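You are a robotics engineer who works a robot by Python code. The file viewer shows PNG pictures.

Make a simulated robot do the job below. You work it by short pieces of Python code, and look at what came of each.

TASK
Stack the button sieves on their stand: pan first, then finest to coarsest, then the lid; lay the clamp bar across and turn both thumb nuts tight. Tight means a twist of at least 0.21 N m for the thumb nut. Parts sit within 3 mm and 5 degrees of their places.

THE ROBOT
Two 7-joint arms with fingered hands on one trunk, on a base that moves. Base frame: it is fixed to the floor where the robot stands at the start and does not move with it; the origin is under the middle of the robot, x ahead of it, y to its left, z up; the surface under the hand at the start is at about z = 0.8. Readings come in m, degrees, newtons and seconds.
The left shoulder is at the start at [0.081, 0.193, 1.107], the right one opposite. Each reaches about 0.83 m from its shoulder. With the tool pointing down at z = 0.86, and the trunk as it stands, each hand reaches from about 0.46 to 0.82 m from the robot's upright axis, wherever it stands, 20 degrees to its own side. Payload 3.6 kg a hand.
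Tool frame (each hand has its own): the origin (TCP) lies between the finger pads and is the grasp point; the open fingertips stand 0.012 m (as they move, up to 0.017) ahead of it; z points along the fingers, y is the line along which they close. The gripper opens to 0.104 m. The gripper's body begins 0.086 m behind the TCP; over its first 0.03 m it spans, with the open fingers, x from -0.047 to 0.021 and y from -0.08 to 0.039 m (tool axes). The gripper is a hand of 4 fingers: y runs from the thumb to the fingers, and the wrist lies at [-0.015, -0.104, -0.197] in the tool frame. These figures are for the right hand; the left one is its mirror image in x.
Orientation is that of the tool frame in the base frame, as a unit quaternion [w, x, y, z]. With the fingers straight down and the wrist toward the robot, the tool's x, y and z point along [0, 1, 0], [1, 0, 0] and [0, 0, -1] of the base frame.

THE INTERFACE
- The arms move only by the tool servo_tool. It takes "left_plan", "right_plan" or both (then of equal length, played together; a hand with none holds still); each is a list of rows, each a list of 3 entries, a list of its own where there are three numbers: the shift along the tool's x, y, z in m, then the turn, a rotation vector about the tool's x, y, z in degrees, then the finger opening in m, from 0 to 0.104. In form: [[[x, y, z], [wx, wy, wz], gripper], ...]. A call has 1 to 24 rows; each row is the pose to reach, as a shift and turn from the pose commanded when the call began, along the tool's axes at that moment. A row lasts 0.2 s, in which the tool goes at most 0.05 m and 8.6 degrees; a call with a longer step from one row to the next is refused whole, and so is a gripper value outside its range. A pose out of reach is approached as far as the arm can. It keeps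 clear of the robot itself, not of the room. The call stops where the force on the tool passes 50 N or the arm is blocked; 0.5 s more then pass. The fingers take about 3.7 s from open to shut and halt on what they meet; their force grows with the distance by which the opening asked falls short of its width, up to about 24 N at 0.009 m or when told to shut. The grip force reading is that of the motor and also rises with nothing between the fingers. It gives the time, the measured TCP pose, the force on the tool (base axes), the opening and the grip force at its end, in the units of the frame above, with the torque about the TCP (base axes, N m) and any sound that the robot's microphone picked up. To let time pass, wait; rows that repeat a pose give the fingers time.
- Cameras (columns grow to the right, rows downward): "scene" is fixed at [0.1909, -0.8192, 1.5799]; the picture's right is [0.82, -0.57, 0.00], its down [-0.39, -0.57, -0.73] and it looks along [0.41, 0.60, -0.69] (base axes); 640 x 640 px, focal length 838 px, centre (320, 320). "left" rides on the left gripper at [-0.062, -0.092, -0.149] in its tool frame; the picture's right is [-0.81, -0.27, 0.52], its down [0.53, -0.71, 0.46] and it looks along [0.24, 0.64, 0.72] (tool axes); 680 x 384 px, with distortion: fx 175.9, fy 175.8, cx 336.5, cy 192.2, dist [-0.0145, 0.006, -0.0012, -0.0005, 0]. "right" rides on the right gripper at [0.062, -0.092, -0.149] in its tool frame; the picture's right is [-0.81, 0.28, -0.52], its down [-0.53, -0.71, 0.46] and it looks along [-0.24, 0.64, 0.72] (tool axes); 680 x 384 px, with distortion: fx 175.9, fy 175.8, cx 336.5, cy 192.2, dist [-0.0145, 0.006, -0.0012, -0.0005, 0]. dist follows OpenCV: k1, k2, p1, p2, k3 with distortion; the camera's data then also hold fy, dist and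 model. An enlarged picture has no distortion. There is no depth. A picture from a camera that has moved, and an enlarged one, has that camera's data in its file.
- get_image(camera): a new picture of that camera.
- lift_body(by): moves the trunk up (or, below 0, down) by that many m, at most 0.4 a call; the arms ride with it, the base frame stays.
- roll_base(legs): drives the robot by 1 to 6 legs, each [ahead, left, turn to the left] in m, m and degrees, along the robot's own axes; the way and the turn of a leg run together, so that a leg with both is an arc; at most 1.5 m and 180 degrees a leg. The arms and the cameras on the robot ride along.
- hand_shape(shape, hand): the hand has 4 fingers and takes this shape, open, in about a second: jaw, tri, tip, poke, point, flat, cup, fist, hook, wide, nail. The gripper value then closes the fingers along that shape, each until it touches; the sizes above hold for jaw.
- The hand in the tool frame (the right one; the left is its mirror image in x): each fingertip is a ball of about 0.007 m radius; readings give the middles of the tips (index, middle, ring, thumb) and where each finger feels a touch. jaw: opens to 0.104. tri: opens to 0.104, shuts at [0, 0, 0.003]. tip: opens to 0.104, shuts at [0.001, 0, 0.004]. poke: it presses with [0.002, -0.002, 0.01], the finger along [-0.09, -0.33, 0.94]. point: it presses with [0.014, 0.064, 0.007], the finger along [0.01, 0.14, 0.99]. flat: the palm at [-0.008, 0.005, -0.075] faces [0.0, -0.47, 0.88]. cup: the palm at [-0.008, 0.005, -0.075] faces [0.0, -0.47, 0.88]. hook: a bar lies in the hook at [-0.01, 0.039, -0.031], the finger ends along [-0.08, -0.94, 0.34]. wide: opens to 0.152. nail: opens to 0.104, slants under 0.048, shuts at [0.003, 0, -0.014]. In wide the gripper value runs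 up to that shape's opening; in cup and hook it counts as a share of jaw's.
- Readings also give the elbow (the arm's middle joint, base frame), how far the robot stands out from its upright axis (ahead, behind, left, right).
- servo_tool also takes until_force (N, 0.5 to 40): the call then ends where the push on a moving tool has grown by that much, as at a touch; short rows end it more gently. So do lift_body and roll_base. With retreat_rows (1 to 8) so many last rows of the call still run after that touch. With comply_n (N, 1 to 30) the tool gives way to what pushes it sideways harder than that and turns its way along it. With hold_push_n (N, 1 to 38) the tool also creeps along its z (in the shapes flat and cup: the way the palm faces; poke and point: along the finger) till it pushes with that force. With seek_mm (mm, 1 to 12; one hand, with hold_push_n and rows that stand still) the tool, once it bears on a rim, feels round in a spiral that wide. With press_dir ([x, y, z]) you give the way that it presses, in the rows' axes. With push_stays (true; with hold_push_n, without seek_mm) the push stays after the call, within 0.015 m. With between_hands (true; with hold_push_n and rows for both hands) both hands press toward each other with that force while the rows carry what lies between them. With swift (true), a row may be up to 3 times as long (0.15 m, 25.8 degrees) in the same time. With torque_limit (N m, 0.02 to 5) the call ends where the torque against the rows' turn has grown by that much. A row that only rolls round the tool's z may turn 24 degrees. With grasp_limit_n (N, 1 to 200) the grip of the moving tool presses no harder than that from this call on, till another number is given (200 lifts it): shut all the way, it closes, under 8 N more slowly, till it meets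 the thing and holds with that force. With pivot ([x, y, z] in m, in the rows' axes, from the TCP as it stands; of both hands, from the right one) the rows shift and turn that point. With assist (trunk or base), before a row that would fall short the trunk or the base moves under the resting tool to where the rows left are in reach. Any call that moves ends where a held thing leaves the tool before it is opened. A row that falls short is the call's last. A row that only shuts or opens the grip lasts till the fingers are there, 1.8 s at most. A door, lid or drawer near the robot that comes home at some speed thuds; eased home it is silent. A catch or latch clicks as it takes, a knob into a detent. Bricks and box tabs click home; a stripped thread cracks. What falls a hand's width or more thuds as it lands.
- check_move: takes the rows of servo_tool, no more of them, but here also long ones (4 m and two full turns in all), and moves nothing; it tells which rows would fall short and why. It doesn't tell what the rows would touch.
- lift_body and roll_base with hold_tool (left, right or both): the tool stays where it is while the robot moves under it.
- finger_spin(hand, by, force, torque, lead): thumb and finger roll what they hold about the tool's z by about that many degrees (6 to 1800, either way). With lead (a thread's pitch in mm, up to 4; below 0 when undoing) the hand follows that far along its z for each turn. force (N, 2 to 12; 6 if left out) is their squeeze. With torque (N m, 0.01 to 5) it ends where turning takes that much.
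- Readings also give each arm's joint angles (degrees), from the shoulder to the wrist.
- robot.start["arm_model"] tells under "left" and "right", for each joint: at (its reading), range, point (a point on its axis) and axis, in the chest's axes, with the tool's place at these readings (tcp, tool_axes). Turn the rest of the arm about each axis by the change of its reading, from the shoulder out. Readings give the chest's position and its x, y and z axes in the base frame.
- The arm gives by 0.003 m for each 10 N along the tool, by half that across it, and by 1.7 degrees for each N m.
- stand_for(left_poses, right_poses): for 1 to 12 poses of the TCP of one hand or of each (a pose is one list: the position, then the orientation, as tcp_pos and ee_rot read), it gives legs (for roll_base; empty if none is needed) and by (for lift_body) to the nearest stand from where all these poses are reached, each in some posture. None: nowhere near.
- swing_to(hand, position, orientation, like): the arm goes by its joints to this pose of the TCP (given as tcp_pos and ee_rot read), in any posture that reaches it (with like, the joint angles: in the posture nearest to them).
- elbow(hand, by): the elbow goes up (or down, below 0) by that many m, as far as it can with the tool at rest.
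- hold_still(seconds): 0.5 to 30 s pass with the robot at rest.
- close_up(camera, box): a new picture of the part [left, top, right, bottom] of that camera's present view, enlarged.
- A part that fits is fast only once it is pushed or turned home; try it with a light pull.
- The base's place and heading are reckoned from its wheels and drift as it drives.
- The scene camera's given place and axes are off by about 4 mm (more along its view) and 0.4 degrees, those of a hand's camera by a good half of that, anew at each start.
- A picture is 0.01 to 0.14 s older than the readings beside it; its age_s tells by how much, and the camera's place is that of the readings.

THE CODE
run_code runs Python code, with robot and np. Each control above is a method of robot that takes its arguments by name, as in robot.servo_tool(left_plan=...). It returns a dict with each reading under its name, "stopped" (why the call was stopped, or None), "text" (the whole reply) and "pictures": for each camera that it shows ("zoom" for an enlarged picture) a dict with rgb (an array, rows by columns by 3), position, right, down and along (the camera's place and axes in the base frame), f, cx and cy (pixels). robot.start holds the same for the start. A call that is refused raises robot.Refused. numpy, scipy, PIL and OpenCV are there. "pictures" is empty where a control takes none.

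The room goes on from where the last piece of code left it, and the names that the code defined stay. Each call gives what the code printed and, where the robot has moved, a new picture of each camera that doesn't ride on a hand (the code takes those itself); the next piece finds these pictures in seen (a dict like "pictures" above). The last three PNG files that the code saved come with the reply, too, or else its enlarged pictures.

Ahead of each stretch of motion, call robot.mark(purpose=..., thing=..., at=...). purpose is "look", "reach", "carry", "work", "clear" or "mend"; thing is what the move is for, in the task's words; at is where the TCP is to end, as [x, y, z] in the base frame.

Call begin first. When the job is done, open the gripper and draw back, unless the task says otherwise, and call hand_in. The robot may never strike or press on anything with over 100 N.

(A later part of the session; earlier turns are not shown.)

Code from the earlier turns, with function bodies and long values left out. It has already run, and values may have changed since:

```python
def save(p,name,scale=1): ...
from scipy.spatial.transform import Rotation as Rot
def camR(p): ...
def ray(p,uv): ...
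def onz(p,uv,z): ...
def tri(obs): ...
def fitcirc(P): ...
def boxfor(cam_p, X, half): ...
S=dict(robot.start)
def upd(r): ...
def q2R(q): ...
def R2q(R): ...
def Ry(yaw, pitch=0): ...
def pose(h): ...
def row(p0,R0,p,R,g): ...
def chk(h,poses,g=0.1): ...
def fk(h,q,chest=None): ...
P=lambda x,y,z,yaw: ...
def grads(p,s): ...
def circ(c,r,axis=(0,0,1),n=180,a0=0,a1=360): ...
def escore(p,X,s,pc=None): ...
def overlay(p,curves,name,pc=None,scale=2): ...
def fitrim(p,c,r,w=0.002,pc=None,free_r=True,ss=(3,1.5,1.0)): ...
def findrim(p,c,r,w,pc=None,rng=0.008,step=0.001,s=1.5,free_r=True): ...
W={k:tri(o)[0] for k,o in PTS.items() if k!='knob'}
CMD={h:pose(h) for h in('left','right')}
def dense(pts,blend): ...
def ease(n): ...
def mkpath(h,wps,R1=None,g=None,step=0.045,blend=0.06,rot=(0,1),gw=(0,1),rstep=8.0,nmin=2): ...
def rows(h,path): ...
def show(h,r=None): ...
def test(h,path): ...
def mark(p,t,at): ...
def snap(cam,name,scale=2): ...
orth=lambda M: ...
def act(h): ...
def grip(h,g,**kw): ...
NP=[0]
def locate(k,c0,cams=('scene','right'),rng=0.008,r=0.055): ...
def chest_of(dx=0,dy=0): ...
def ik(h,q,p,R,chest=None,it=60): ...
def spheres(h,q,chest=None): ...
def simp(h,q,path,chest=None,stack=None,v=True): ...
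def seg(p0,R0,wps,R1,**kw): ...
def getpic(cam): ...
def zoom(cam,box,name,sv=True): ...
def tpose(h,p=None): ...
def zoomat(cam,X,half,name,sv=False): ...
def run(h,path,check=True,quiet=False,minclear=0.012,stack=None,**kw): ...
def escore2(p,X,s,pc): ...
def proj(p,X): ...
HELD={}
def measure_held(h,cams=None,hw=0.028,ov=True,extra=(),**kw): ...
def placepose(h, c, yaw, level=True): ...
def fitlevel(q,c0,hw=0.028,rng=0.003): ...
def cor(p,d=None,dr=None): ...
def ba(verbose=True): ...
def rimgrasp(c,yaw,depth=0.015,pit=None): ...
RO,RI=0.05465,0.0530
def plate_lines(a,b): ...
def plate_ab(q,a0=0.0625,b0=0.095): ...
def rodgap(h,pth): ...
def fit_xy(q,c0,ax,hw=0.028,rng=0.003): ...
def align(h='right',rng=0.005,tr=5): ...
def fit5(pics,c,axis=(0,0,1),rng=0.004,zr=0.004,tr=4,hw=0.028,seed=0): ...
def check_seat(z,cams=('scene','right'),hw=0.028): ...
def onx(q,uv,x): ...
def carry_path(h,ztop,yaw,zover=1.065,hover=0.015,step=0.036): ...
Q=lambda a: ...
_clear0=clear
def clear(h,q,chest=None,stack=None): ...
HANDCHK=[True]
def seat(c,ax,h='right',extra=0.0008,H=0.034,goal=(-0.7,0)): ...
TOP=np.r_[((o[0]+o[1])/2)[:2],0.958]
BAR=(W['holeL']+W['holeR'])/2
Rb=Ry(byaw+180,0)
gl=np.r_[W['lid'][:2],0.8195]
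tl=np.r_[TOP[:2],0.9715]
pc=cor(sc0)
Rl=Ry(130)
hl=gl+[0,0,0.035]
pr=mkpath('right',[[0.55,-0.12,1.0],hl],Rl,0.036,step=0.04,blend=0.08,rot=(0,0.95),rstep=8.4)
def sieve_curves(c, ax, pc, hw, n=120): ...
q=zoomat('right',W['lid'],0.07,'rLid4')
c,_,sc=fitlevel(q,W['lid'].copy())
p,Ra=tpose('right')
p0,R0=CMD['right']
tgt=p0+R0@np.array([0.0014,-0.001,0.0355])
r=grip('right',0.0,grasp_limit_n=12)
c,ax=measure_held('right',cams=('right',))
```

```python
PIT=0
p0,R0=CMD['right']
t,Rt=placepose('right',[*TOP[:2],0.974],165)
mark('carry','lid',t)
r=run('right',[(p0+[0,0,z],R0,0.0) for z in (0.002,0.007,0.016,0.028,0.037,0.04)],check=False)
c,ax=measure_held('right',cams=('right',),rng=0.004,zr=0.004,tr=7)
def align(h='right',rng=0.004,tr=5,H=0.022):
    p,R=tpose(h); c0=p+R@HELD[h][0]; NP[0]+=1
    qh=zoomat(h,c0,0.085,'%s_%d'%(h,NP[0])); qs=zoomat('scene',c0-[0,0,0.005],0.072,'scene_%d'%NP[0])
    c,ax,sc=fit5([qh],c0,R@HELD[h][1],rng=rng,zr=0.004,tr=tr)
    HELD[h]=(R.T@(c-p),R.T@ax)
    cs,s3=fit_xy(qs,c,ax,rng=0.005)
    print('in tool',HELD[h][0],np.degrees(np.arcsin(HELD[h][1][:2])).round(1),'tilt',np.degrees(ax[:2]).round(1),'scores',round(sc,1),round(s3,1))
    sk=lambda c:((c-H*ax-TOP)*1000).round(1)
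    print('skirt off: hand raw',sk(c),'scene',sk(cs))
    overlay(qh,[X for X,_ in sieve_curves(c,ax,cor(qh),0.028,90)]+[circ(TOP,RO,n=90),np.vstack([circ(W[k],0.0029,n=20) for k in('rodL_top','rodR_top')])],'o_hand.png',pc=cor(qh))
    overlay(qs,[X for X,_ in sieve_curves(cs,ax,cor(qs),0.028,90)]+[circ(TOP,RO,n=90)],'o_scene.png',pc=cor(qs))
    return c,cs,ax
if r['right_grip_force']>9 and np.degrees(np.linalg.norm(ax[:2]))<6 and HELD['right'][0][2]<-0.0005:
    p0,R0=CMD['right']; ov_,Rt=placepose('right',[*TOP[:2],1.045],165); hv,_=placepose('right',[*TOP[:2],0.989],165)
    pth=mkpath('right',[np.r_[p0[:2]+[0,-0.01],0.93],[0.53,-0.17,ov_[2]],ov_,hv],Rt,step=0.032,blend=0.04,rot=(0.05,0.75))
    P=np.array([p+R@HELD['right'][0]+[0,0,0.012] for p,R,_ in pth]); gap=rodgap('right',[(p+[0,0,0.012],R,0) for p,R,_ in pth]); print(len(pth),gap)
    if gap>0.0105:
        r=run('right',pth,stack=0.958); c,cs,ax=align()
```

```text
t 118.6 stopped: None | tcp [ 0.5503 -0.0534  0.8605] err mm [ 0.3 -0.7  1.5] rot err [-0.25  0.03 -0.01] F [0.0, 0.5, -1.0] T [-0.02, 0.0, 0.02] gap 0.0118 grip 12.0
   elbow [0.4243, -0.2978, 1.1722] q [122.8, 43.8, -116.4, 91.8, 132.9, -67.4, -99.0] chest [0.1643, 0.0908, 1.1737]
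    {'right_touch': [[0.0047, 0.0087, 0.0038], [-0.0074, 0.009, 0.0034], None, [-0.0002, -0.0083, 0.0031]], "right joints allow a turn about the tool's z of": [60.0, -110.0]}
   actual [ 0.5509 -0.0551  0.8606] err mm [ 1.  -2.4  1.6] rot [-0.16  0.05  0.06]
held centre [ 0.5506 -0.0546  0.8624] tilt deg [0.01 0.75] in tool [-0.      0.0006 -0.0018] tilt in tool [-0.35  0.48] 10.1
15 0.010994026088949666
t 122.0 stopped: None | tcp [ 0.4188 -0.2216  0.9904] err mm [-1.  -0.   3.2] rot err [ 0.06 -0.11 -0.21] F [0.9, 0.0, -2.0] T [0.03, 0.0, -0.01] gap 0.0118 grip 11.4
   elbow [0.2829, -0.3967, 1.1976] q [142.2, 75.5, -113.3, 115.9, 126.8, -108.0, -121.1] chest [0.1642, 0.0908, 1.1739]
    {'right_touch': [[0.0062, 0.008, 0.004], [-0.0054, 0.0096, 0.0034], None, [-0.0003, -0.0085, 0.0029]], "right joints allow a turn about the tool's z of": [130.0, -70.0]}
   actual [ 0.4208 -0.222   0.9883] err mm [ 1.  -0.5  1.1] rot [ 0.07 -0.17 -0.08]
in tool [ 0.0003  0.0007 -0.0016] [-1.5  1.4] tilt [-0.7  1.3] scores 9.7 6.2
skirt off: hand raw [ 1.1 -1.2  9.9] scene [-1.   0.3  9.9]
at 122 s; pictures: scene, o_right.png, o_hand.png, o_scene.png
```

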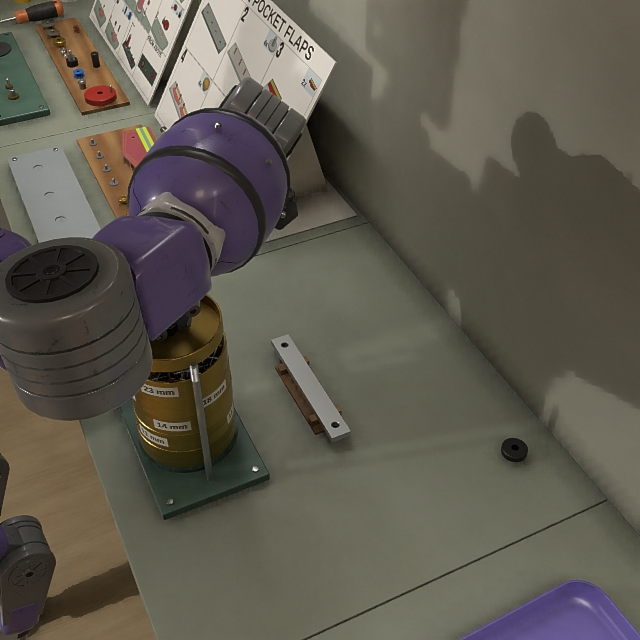

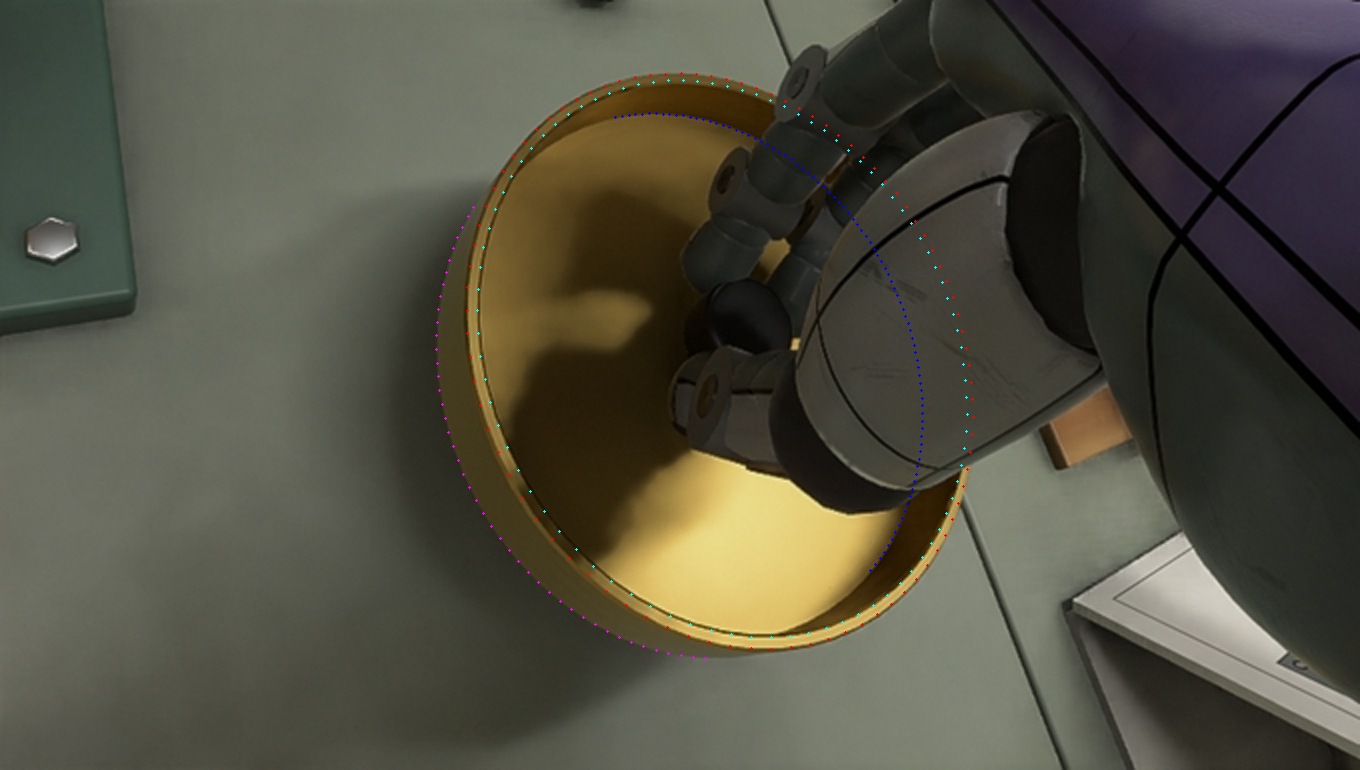

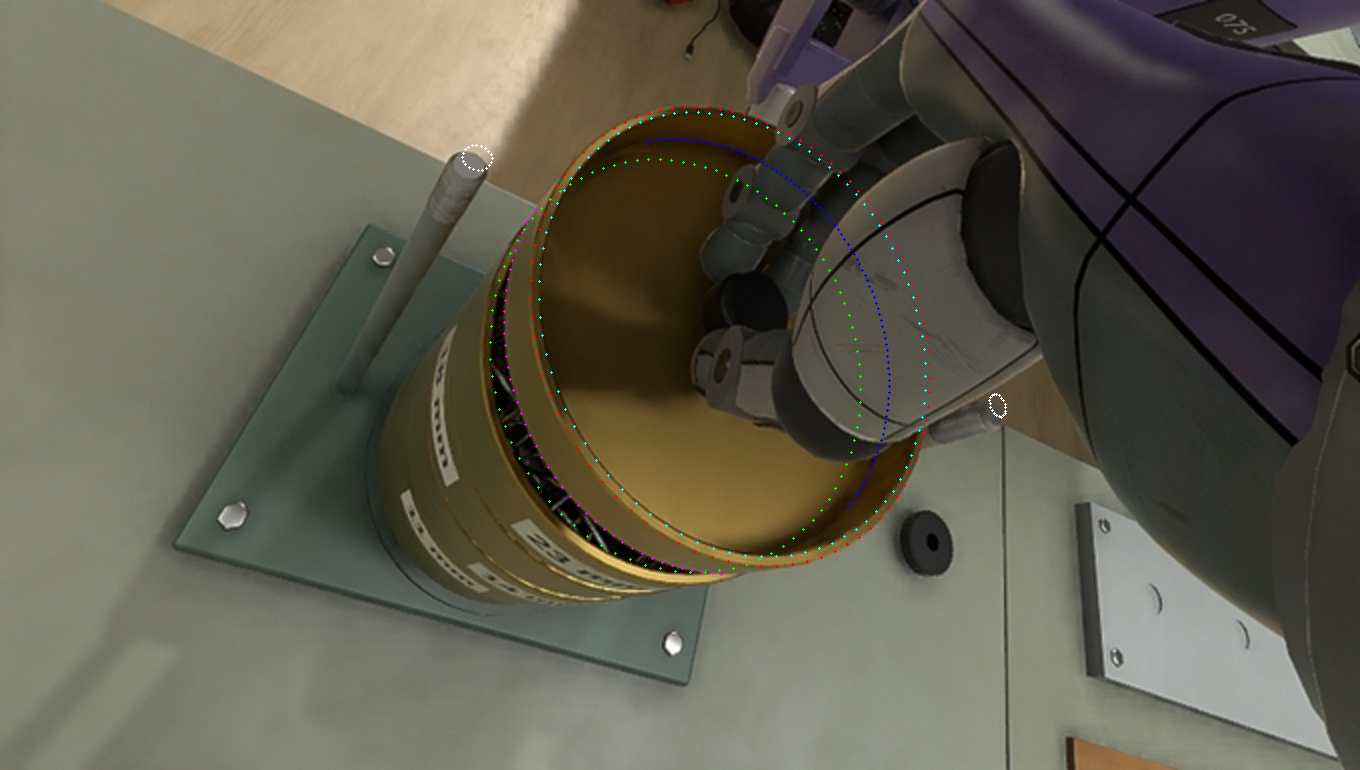

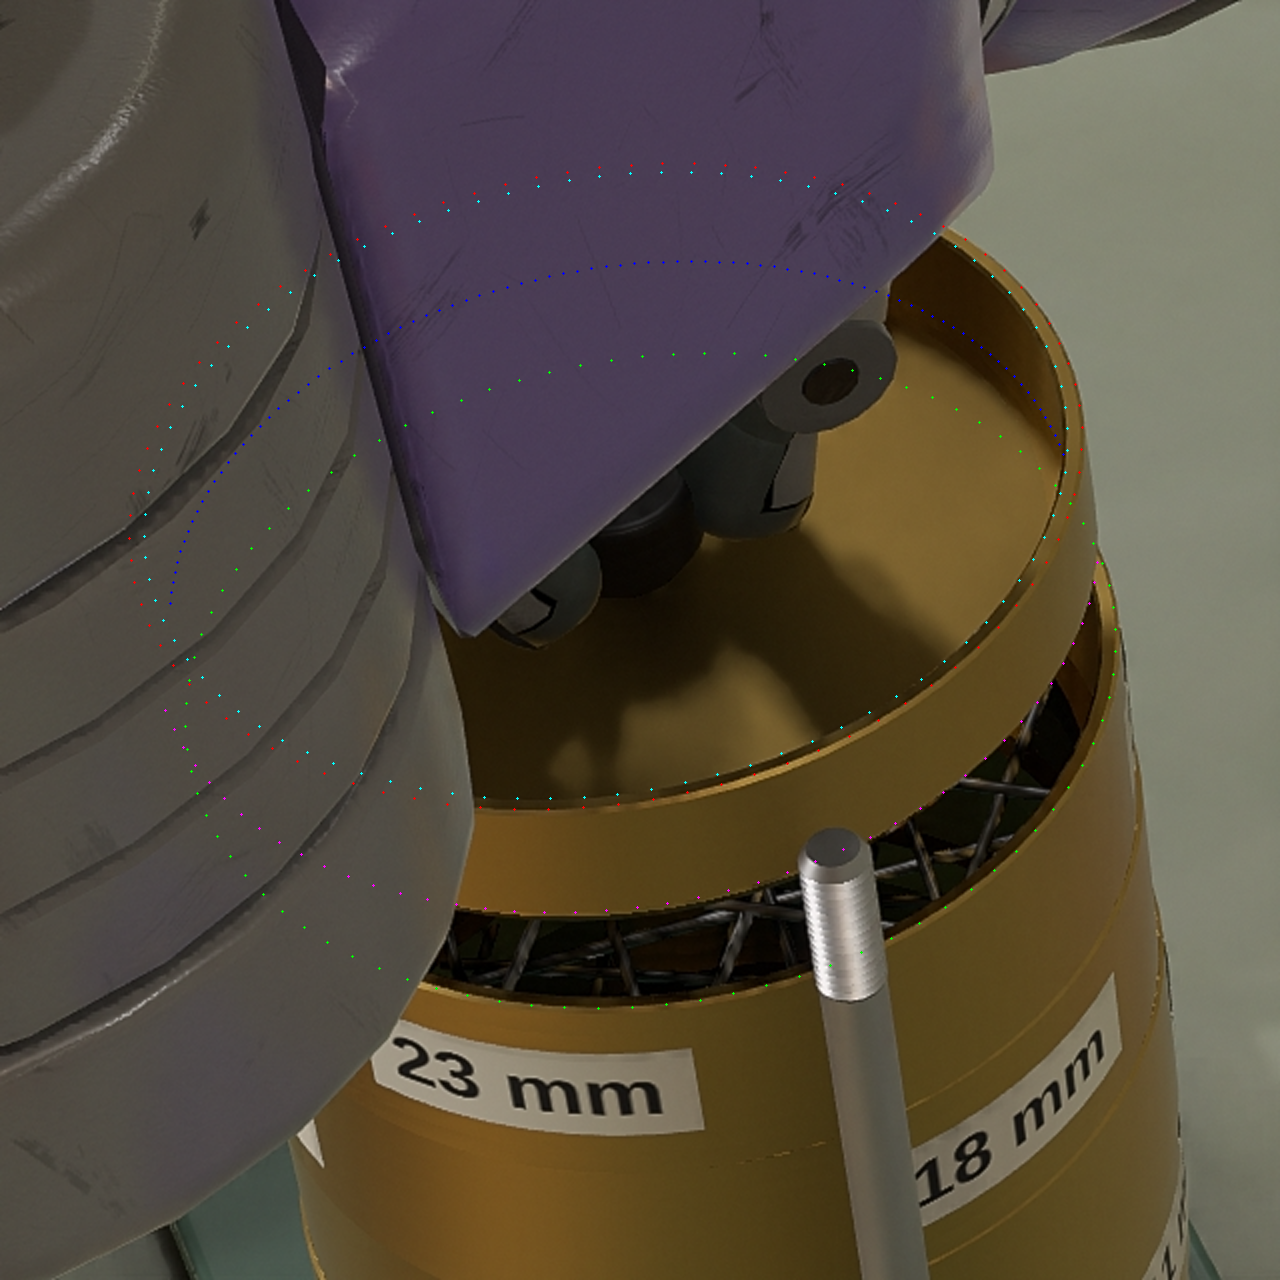

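```python
import inspect
r=seat(cs,ax,H=0.022,goal=(0,0),extra=0.001)
c,cs,ax=align()
```

```text
t 123.5 stopped: None | tcp [ 0.4194 -0.223   0.9718] err mm [-1.6 -0.7  1.6] rot err [-0.19 -0.05 -0.28] F [1.0, -0.4, 1.7] T [0.0, 0.0, 0.0] gap 0.0122 grip 12.4
   elbow [0.282, -0.3987, 1.1902] q [139.5, 75.6, -113.9, 115.0, 125.2, -106.3, -123.5] chest [0.1641, 0.0908, 1.174]
    {'right_touch': [[0.0056, 0.0074, 0.0036], [-0.0059, 0.0093, 0.0036], None, [0.0012, -0.0088, 0.0039]], "right joints allow a turn about the tool's z of": [130.0, -70.0]}
   actual [ 0.4216 -0.2248  0.9719] err mm [ 0.6 -2.5  1.6] rot [-0.07 -0.27 -0.21]
in tool [-0.0004 -0.0011 -0.0019] [-6.9  1.1] tilt [1.5 5.4] scores 6.9 4.7
skirt off: hand raw [ 3.  -5.4 -6.1] scene [-2.6 -6.5 -6.1]
at 124 s; pictures: scene, o_hand.png, o_scene.png
```

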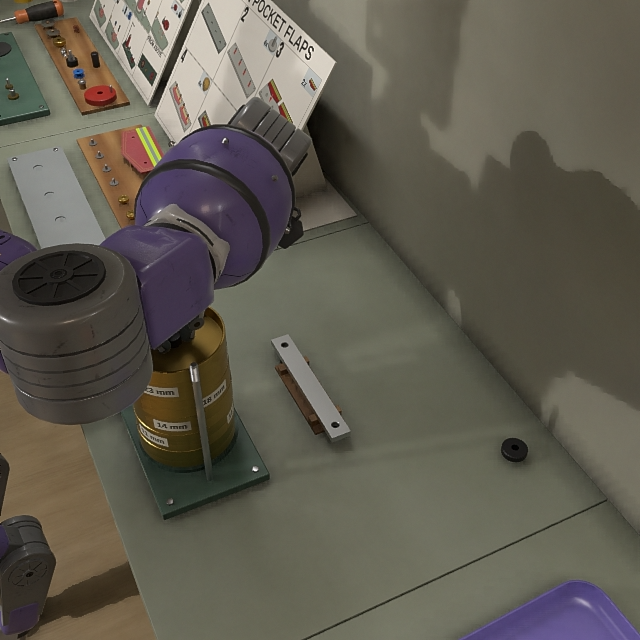

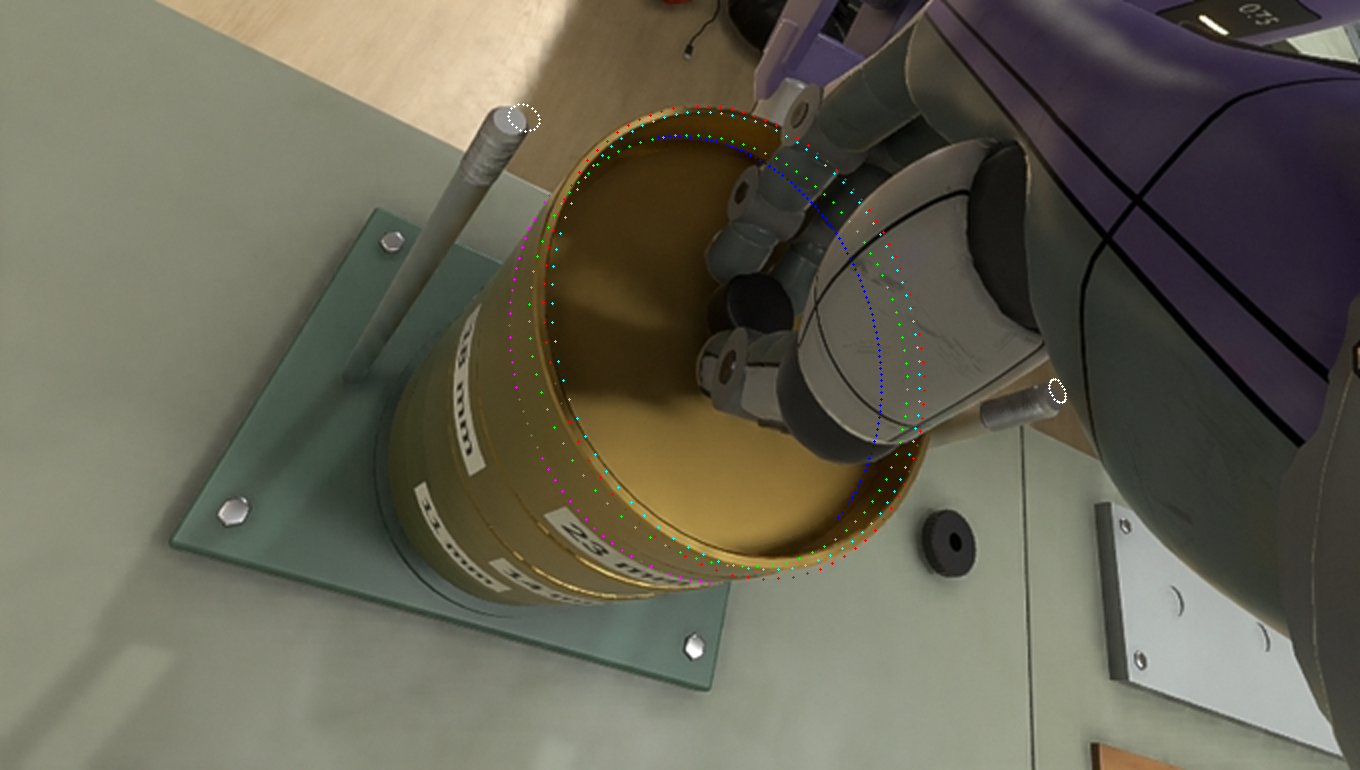

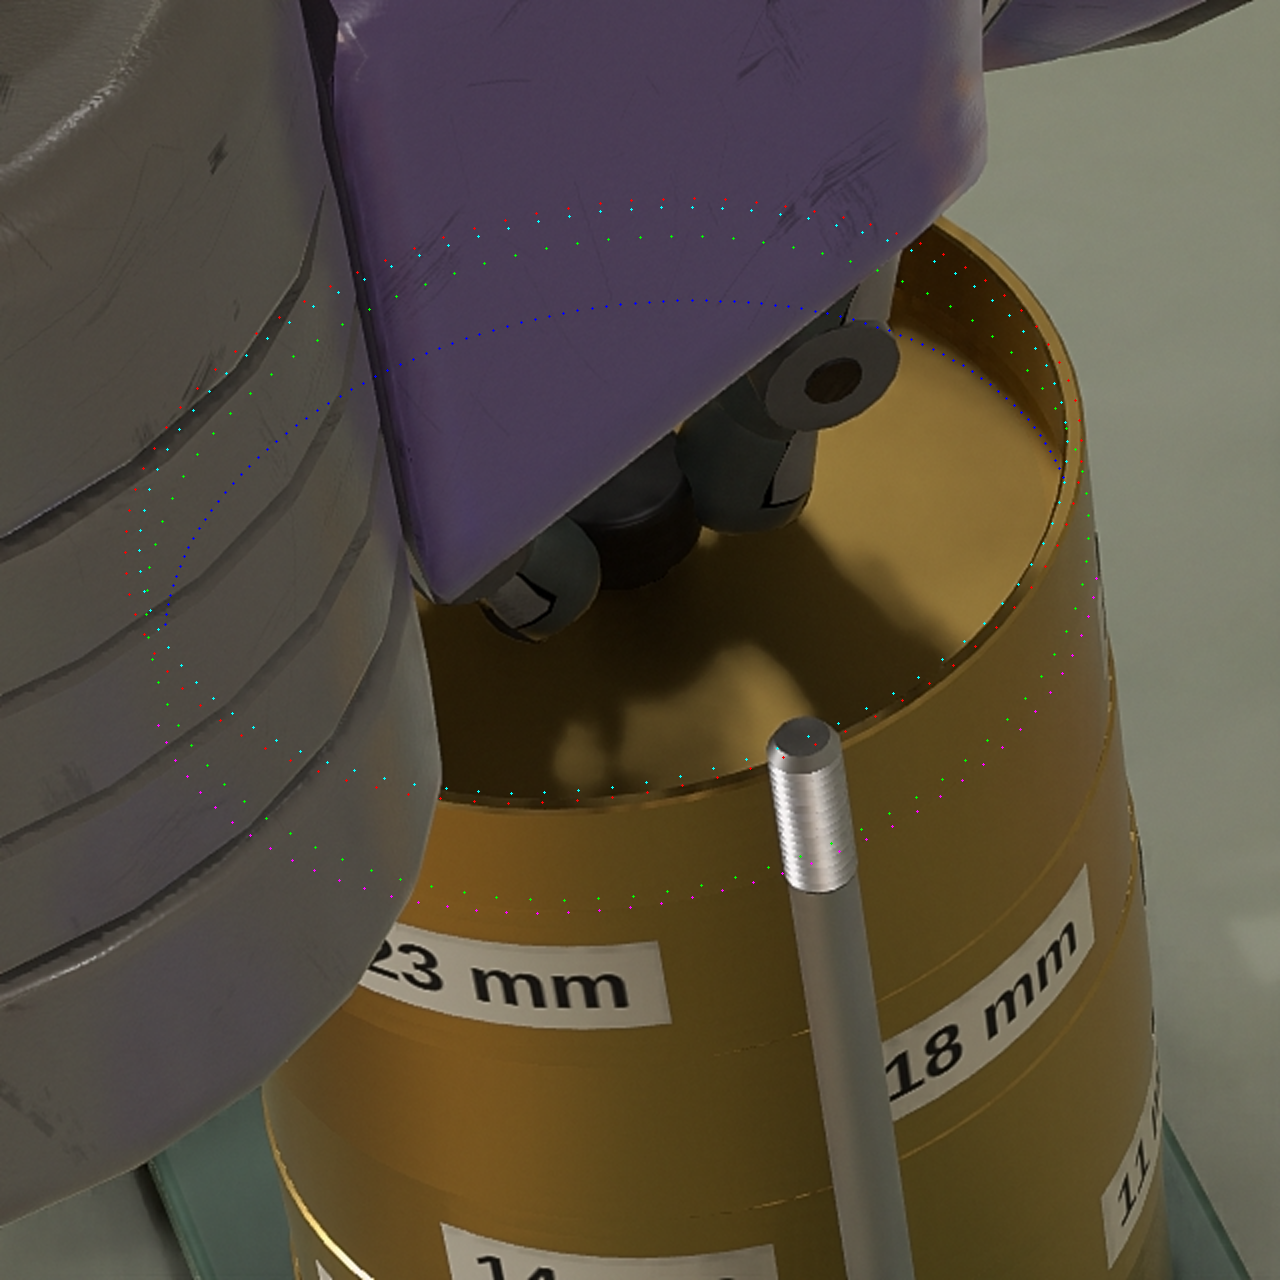

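```python
c0=np.array([*TOP[:2],0.974])
for cam in ('scene','right'):
    q=zoomat(cam,c0,0.075,'%s_l'%cam)
    overlay(q,[X for X,_ in sieve_curves(c0,np.array([0,0,1.]),cor(q),0.028,90)],'o_%s.png'%cam,pc=cor(q))
```

```text
at 124 s; pictures: o_scene.png, o_right.png
```

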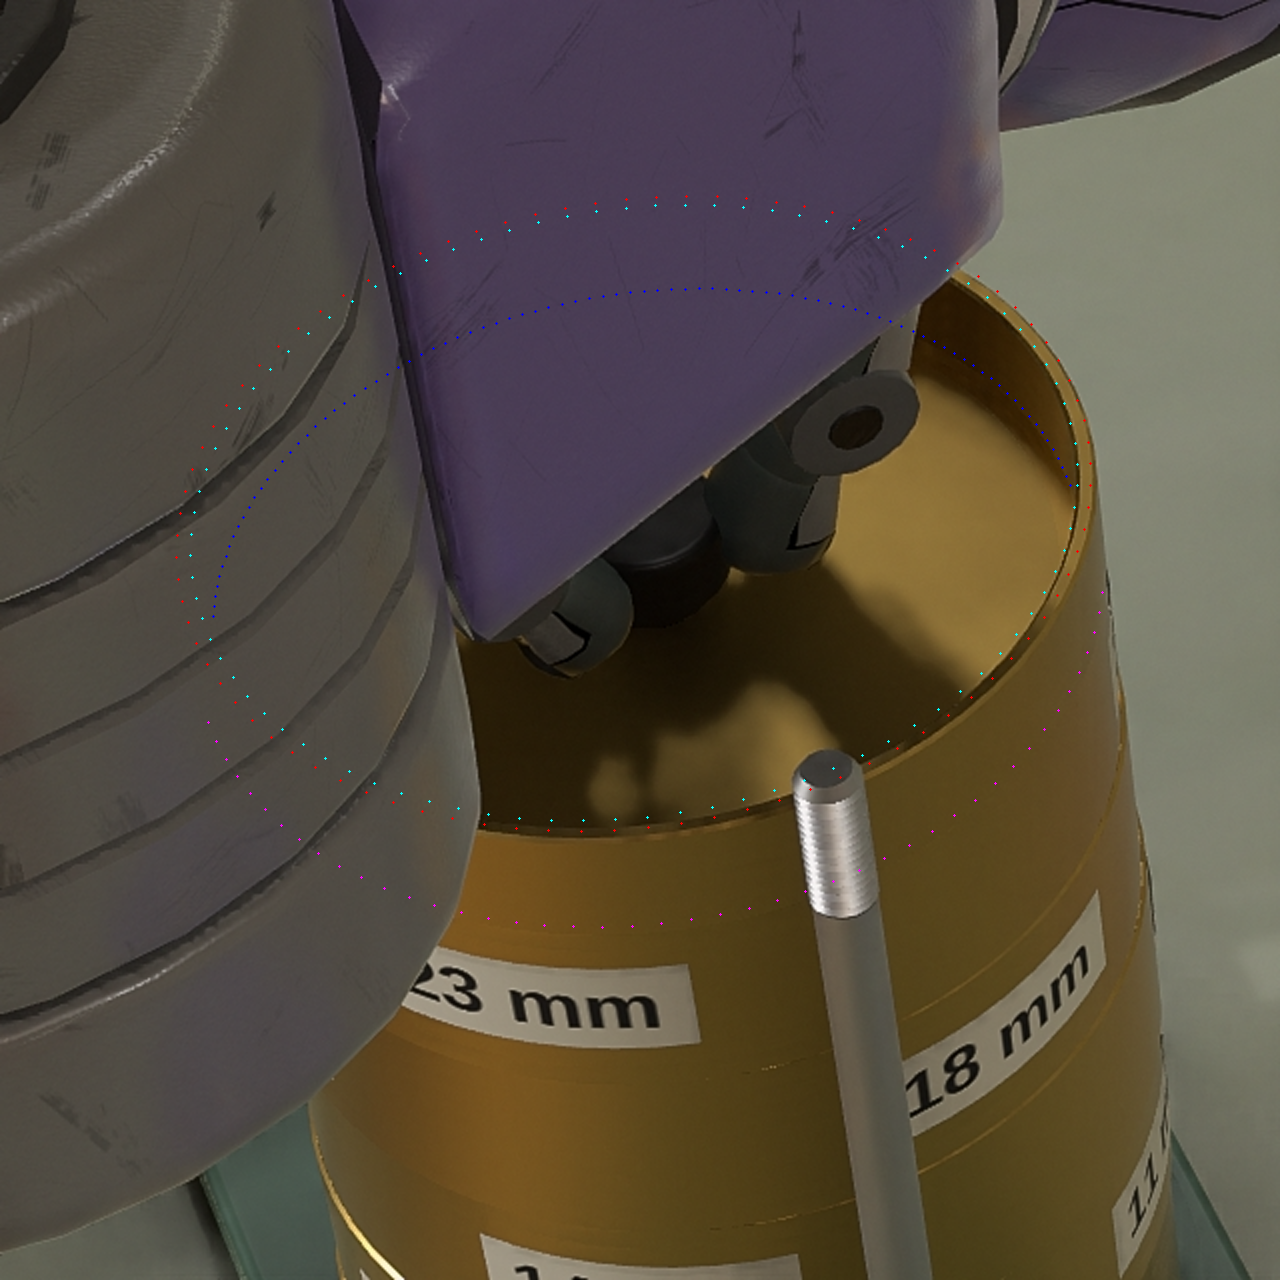

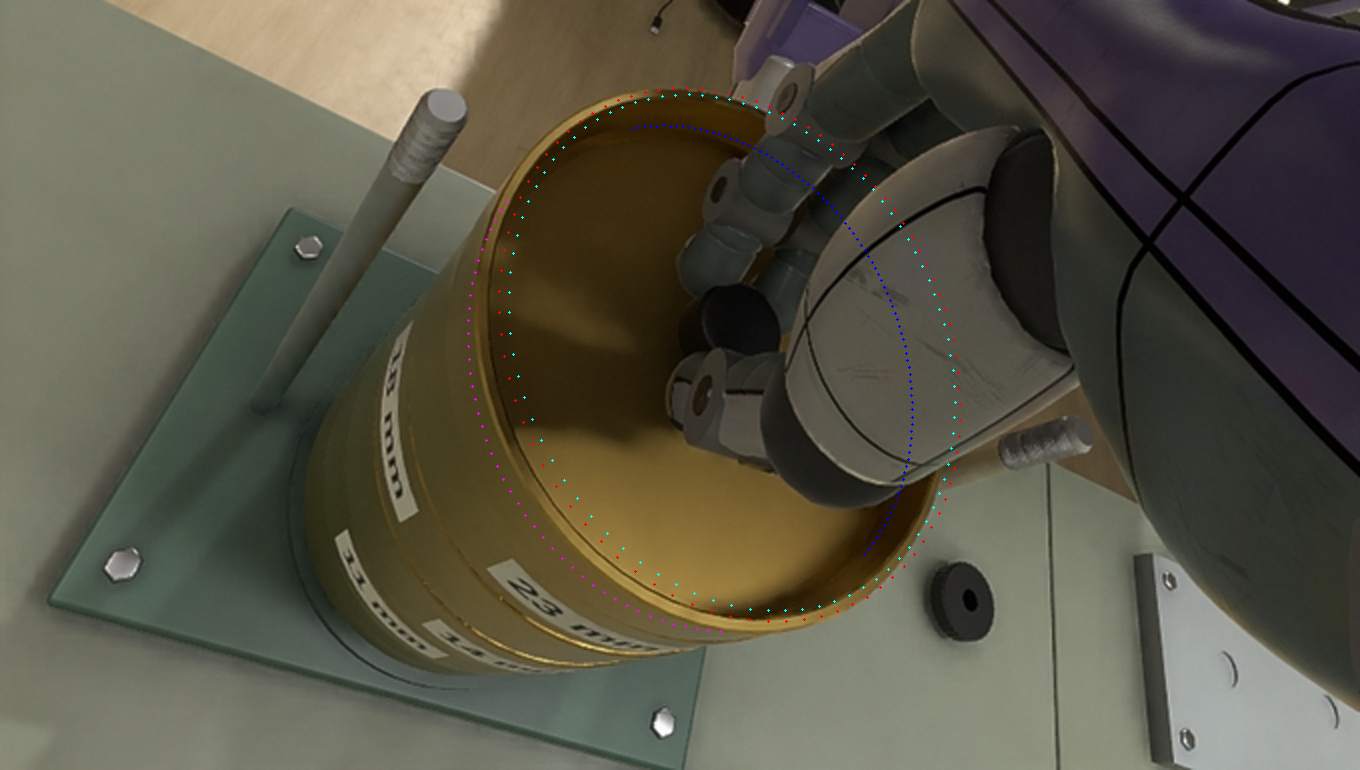

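```python
p0,R0=CMD['right']
mark('clear','lid',[p0[0],p0[1],1.02])
r=grip('right',0.036)
print(Rb, BAR, HANDCHK)
q=zoomat('scene',BAR,0.10,'bar_s',sv=True)
```

```text
t 125.2 stopped: None | tcp [ 0.4192 -0.2228  0.972 ] err mm [-1.8 -0.5  1.8] rot err [-0.23 -0.37 -0.28] F [0.0, -1.2, 3.7] T [-0.07, -0.15, -0.05] gap 0.0412 grip 0.1
   elbow [0.282, -0.3987, 1.1902] q [139.6, 75.7, -113.8, 115.1, 125.1, -106.2, -123.4] chest [0.1639, 0.091, 1.174]
    {'left_mean force': [-0.07, -0.13, -0.01], 'right_mean force': [-0.33, -0.04, 2.63], 'right_touch': [None, None, None, [0.0034, -0.0341, 0.0123]], "right joints allow a turn about the tool's z of": [130.0, -70.0]}
   actual [ 0.4205 -0.2238  0.9723] err mm [-0.5 -1.5  2.1] rot [-0.15 -0.38 -0.13]
[[-0.1561 -0.9877  0.    ]
 [-0.9877  0.1561  0.    ]
 [ 0.      0.     -1.    ]] [ 0.573  -0.2459  0.8235] [True]
at 125 s; pictures: scene, bar_s.png
```

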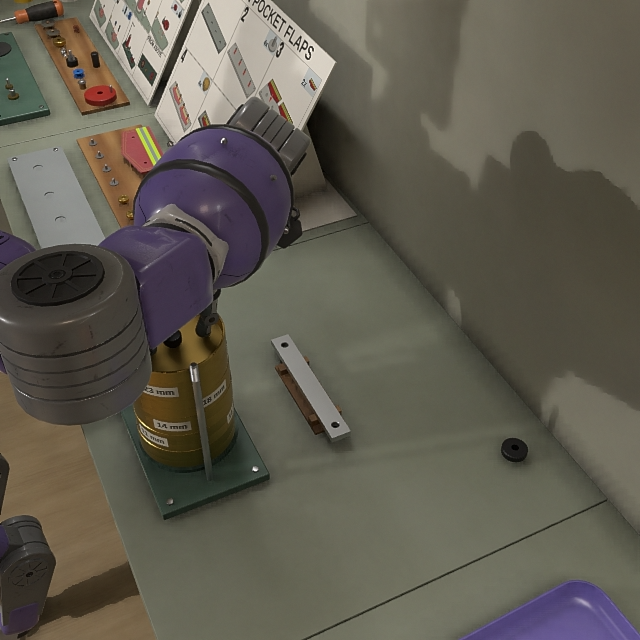

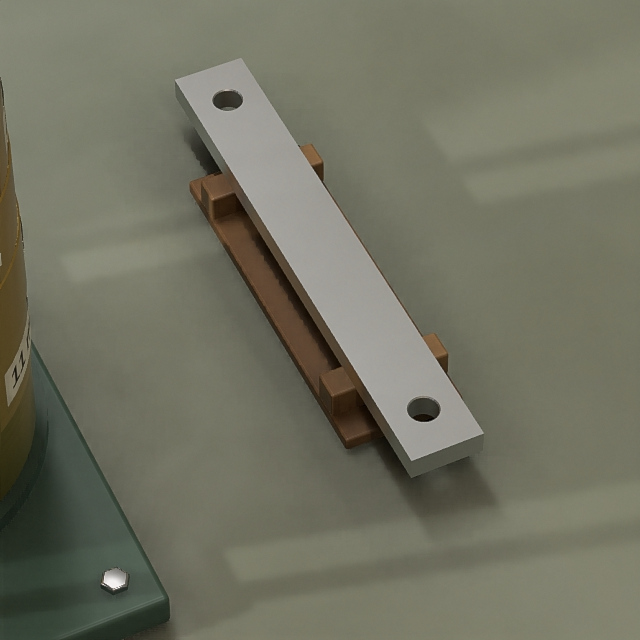

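```python
h='right'; p0,R0=CMD[h]
pre=np.array([BAR[0],BAR[1],0.852])
path=mkpath(h,[p0+[0,0,0.045],np.array([BAR[0],BAR[1],1.01]),pre],R1=Rb,g=0.042,blend=0.05,rot=(0.15,0.7),gw=(0.3,0.8))
print(len(path)); 
for p,R,g in path: print(p.round(3))
q=simp(h,np.array(S['right_joint angles']),path,stack=0.974)
print(test(h,path))
qq=np.array(S['right_joint angles'])
for p_,R_,_ in path:
    qq,e=ik(h,qq,p_,R_); print(round(clear(h,qq,None,0.974),3),round(_clear0(h,qq,None,0.974),3),qq.round(0))
```

```text
10
[ 0.422 -0.222  0.983]
[ 0.436 -0.225  1.007]
[ 0.476 -0.231  1.013]
[ 0.517 -0.237  1.012]
[ 0.556 -0.243  1.002]
[ 0.573 -0.246  0.965]
[ 0.573 -0.246  0.923]
[ 0.573 -0.246  0.885]
[ 0.573 -0.246  0.861]
[ 0.573 -0.246  0.852]
   end [ 0.573 -0.246  0.852] q [ 120.   47. -117.   68.  118. -100. -154.] elbow [ 0.417 -0.309  1.158] min clear 0.031 max err 0.0002
10 rows: every row is in reach
right fingertips at the last pose, as now bent (base frame): [[0.546, -0.251, 0.849], [0.549, -0.236, 0.85], [0.583, -0.224, 0.909], [0.603, -0.252, 0.85]]
None
0.031 0.085 [ 141.   75. -113.  115.  127. -108. -123.]
0.039 0.109 [ 143.   73. -112.  111.  129. -111. -123.]
0.05 0.122 [ 141.   67. -111.  101.  129. -113. -128.]
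0.073 0.138 [ 139.   60. -112.   90.  127. -115. -135.]
0.099 0.153 [ 137.   53. -114.   78.  125. -115. -143.]
0.107 0.14 [ 132.   50. -115.   73.  122. -112. -148.]
0.107 0.119 [ 128.   49. -116.   72.  120. -107. -150.]
0.107 0.108 [ 124.   48. -116.   71.  119. -103. -152.]
0.097 0.097 [ 121.   47. -117.   69.  118. -101. -153.]
0.092 0.092 [ 120.   47. -117.   68.  118. -100. -154.]
at 125 s; pictures: scene
```

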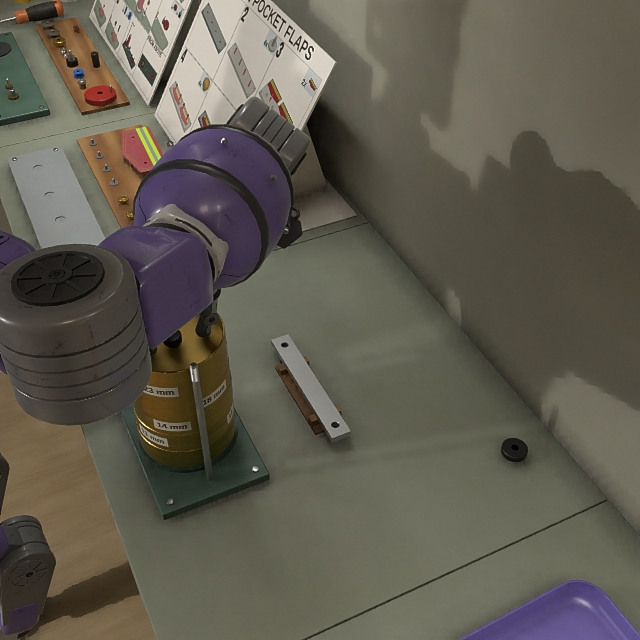

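```python
mark('reach','clamp bar',[BAR[0],BAR[1],0.823])
r=run(h,path,stack=0.974)
def bar_curves(c,Rm,L=0.175,Wd=0.024,T=0.008,hs=0.072,hr=0.005,n=30):
    # c: top centre ; Rm columns: across, along(left), up
    u,v,w=Rm.T; t=np.linspace(-1,1,n)[:,None]; o=[]
    top=np.vstack([c+s*u*Wd/2+t*v*L/2 for s in(-1,1)]+[c+s*v*L/2+t[::4]*u*Wd/2 for s in(-1,1)])
    o=[top,top-w*T,np.vstack([circ(c+s*hs*v,hr,w,n=16) for s in(-1,1)])]
    return o
Rbar=Rot.from_euler('z',-8.98,degrees=True).as_matrix()
for cam in('scene','right'):
    q=zoomat(cam,BAR,0.10,'bar_'+cam)
    overlay(q,bar_curves(BAR,Rbar),'o_%s.png'%cam,pc=cor(q))
q=zoomat('scene',[*TOP[:2],0.96],0.075,'lid_s'); c0=np.array([*TOP[:2],0.974])
c2,ax2,sc2=fitlevel(q,c0,0.028); print((c2-c0)*1000,sc2)
overlay(q,[X for X,_ in sieve_curves(c0,np.array([0,0,1.]),cor(q),0.028,90)],'o_lid.png',pc=cor(q))
```

```text
t 127.7 stopped: None | tcp [ 0.5727 -0.2463  0.8533] err mm [-0.3 -0.4  1.3] rot err [ 0.07 -0.09 -0.1 ] F [-0.7, 0.5, -0.8] T [0.01, 0.0, 0.03] gap 0.0412 grip 0.0
   elbow [0.4122, -0.3077, 1.1557] q [119.3, 46.9, -116.0, 68.1, 117.4, -99.9, -153.7] chest [0.1633, 0.0906, 1.1758]
    {"right joints allow a turn about the tool's z of": [130.0, -30.0]}
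   actual [ 0.5729 -0.2484  0.852 ] err mm [-0.1 -2.5 -0. ] rot [-0.   -0.15  0.03]
[-0.3914 -1.0529  0.    ] 7.667755559639546
at 128 s; pictures: scene, o_scene.png, o_right.png, o_lid.png
```

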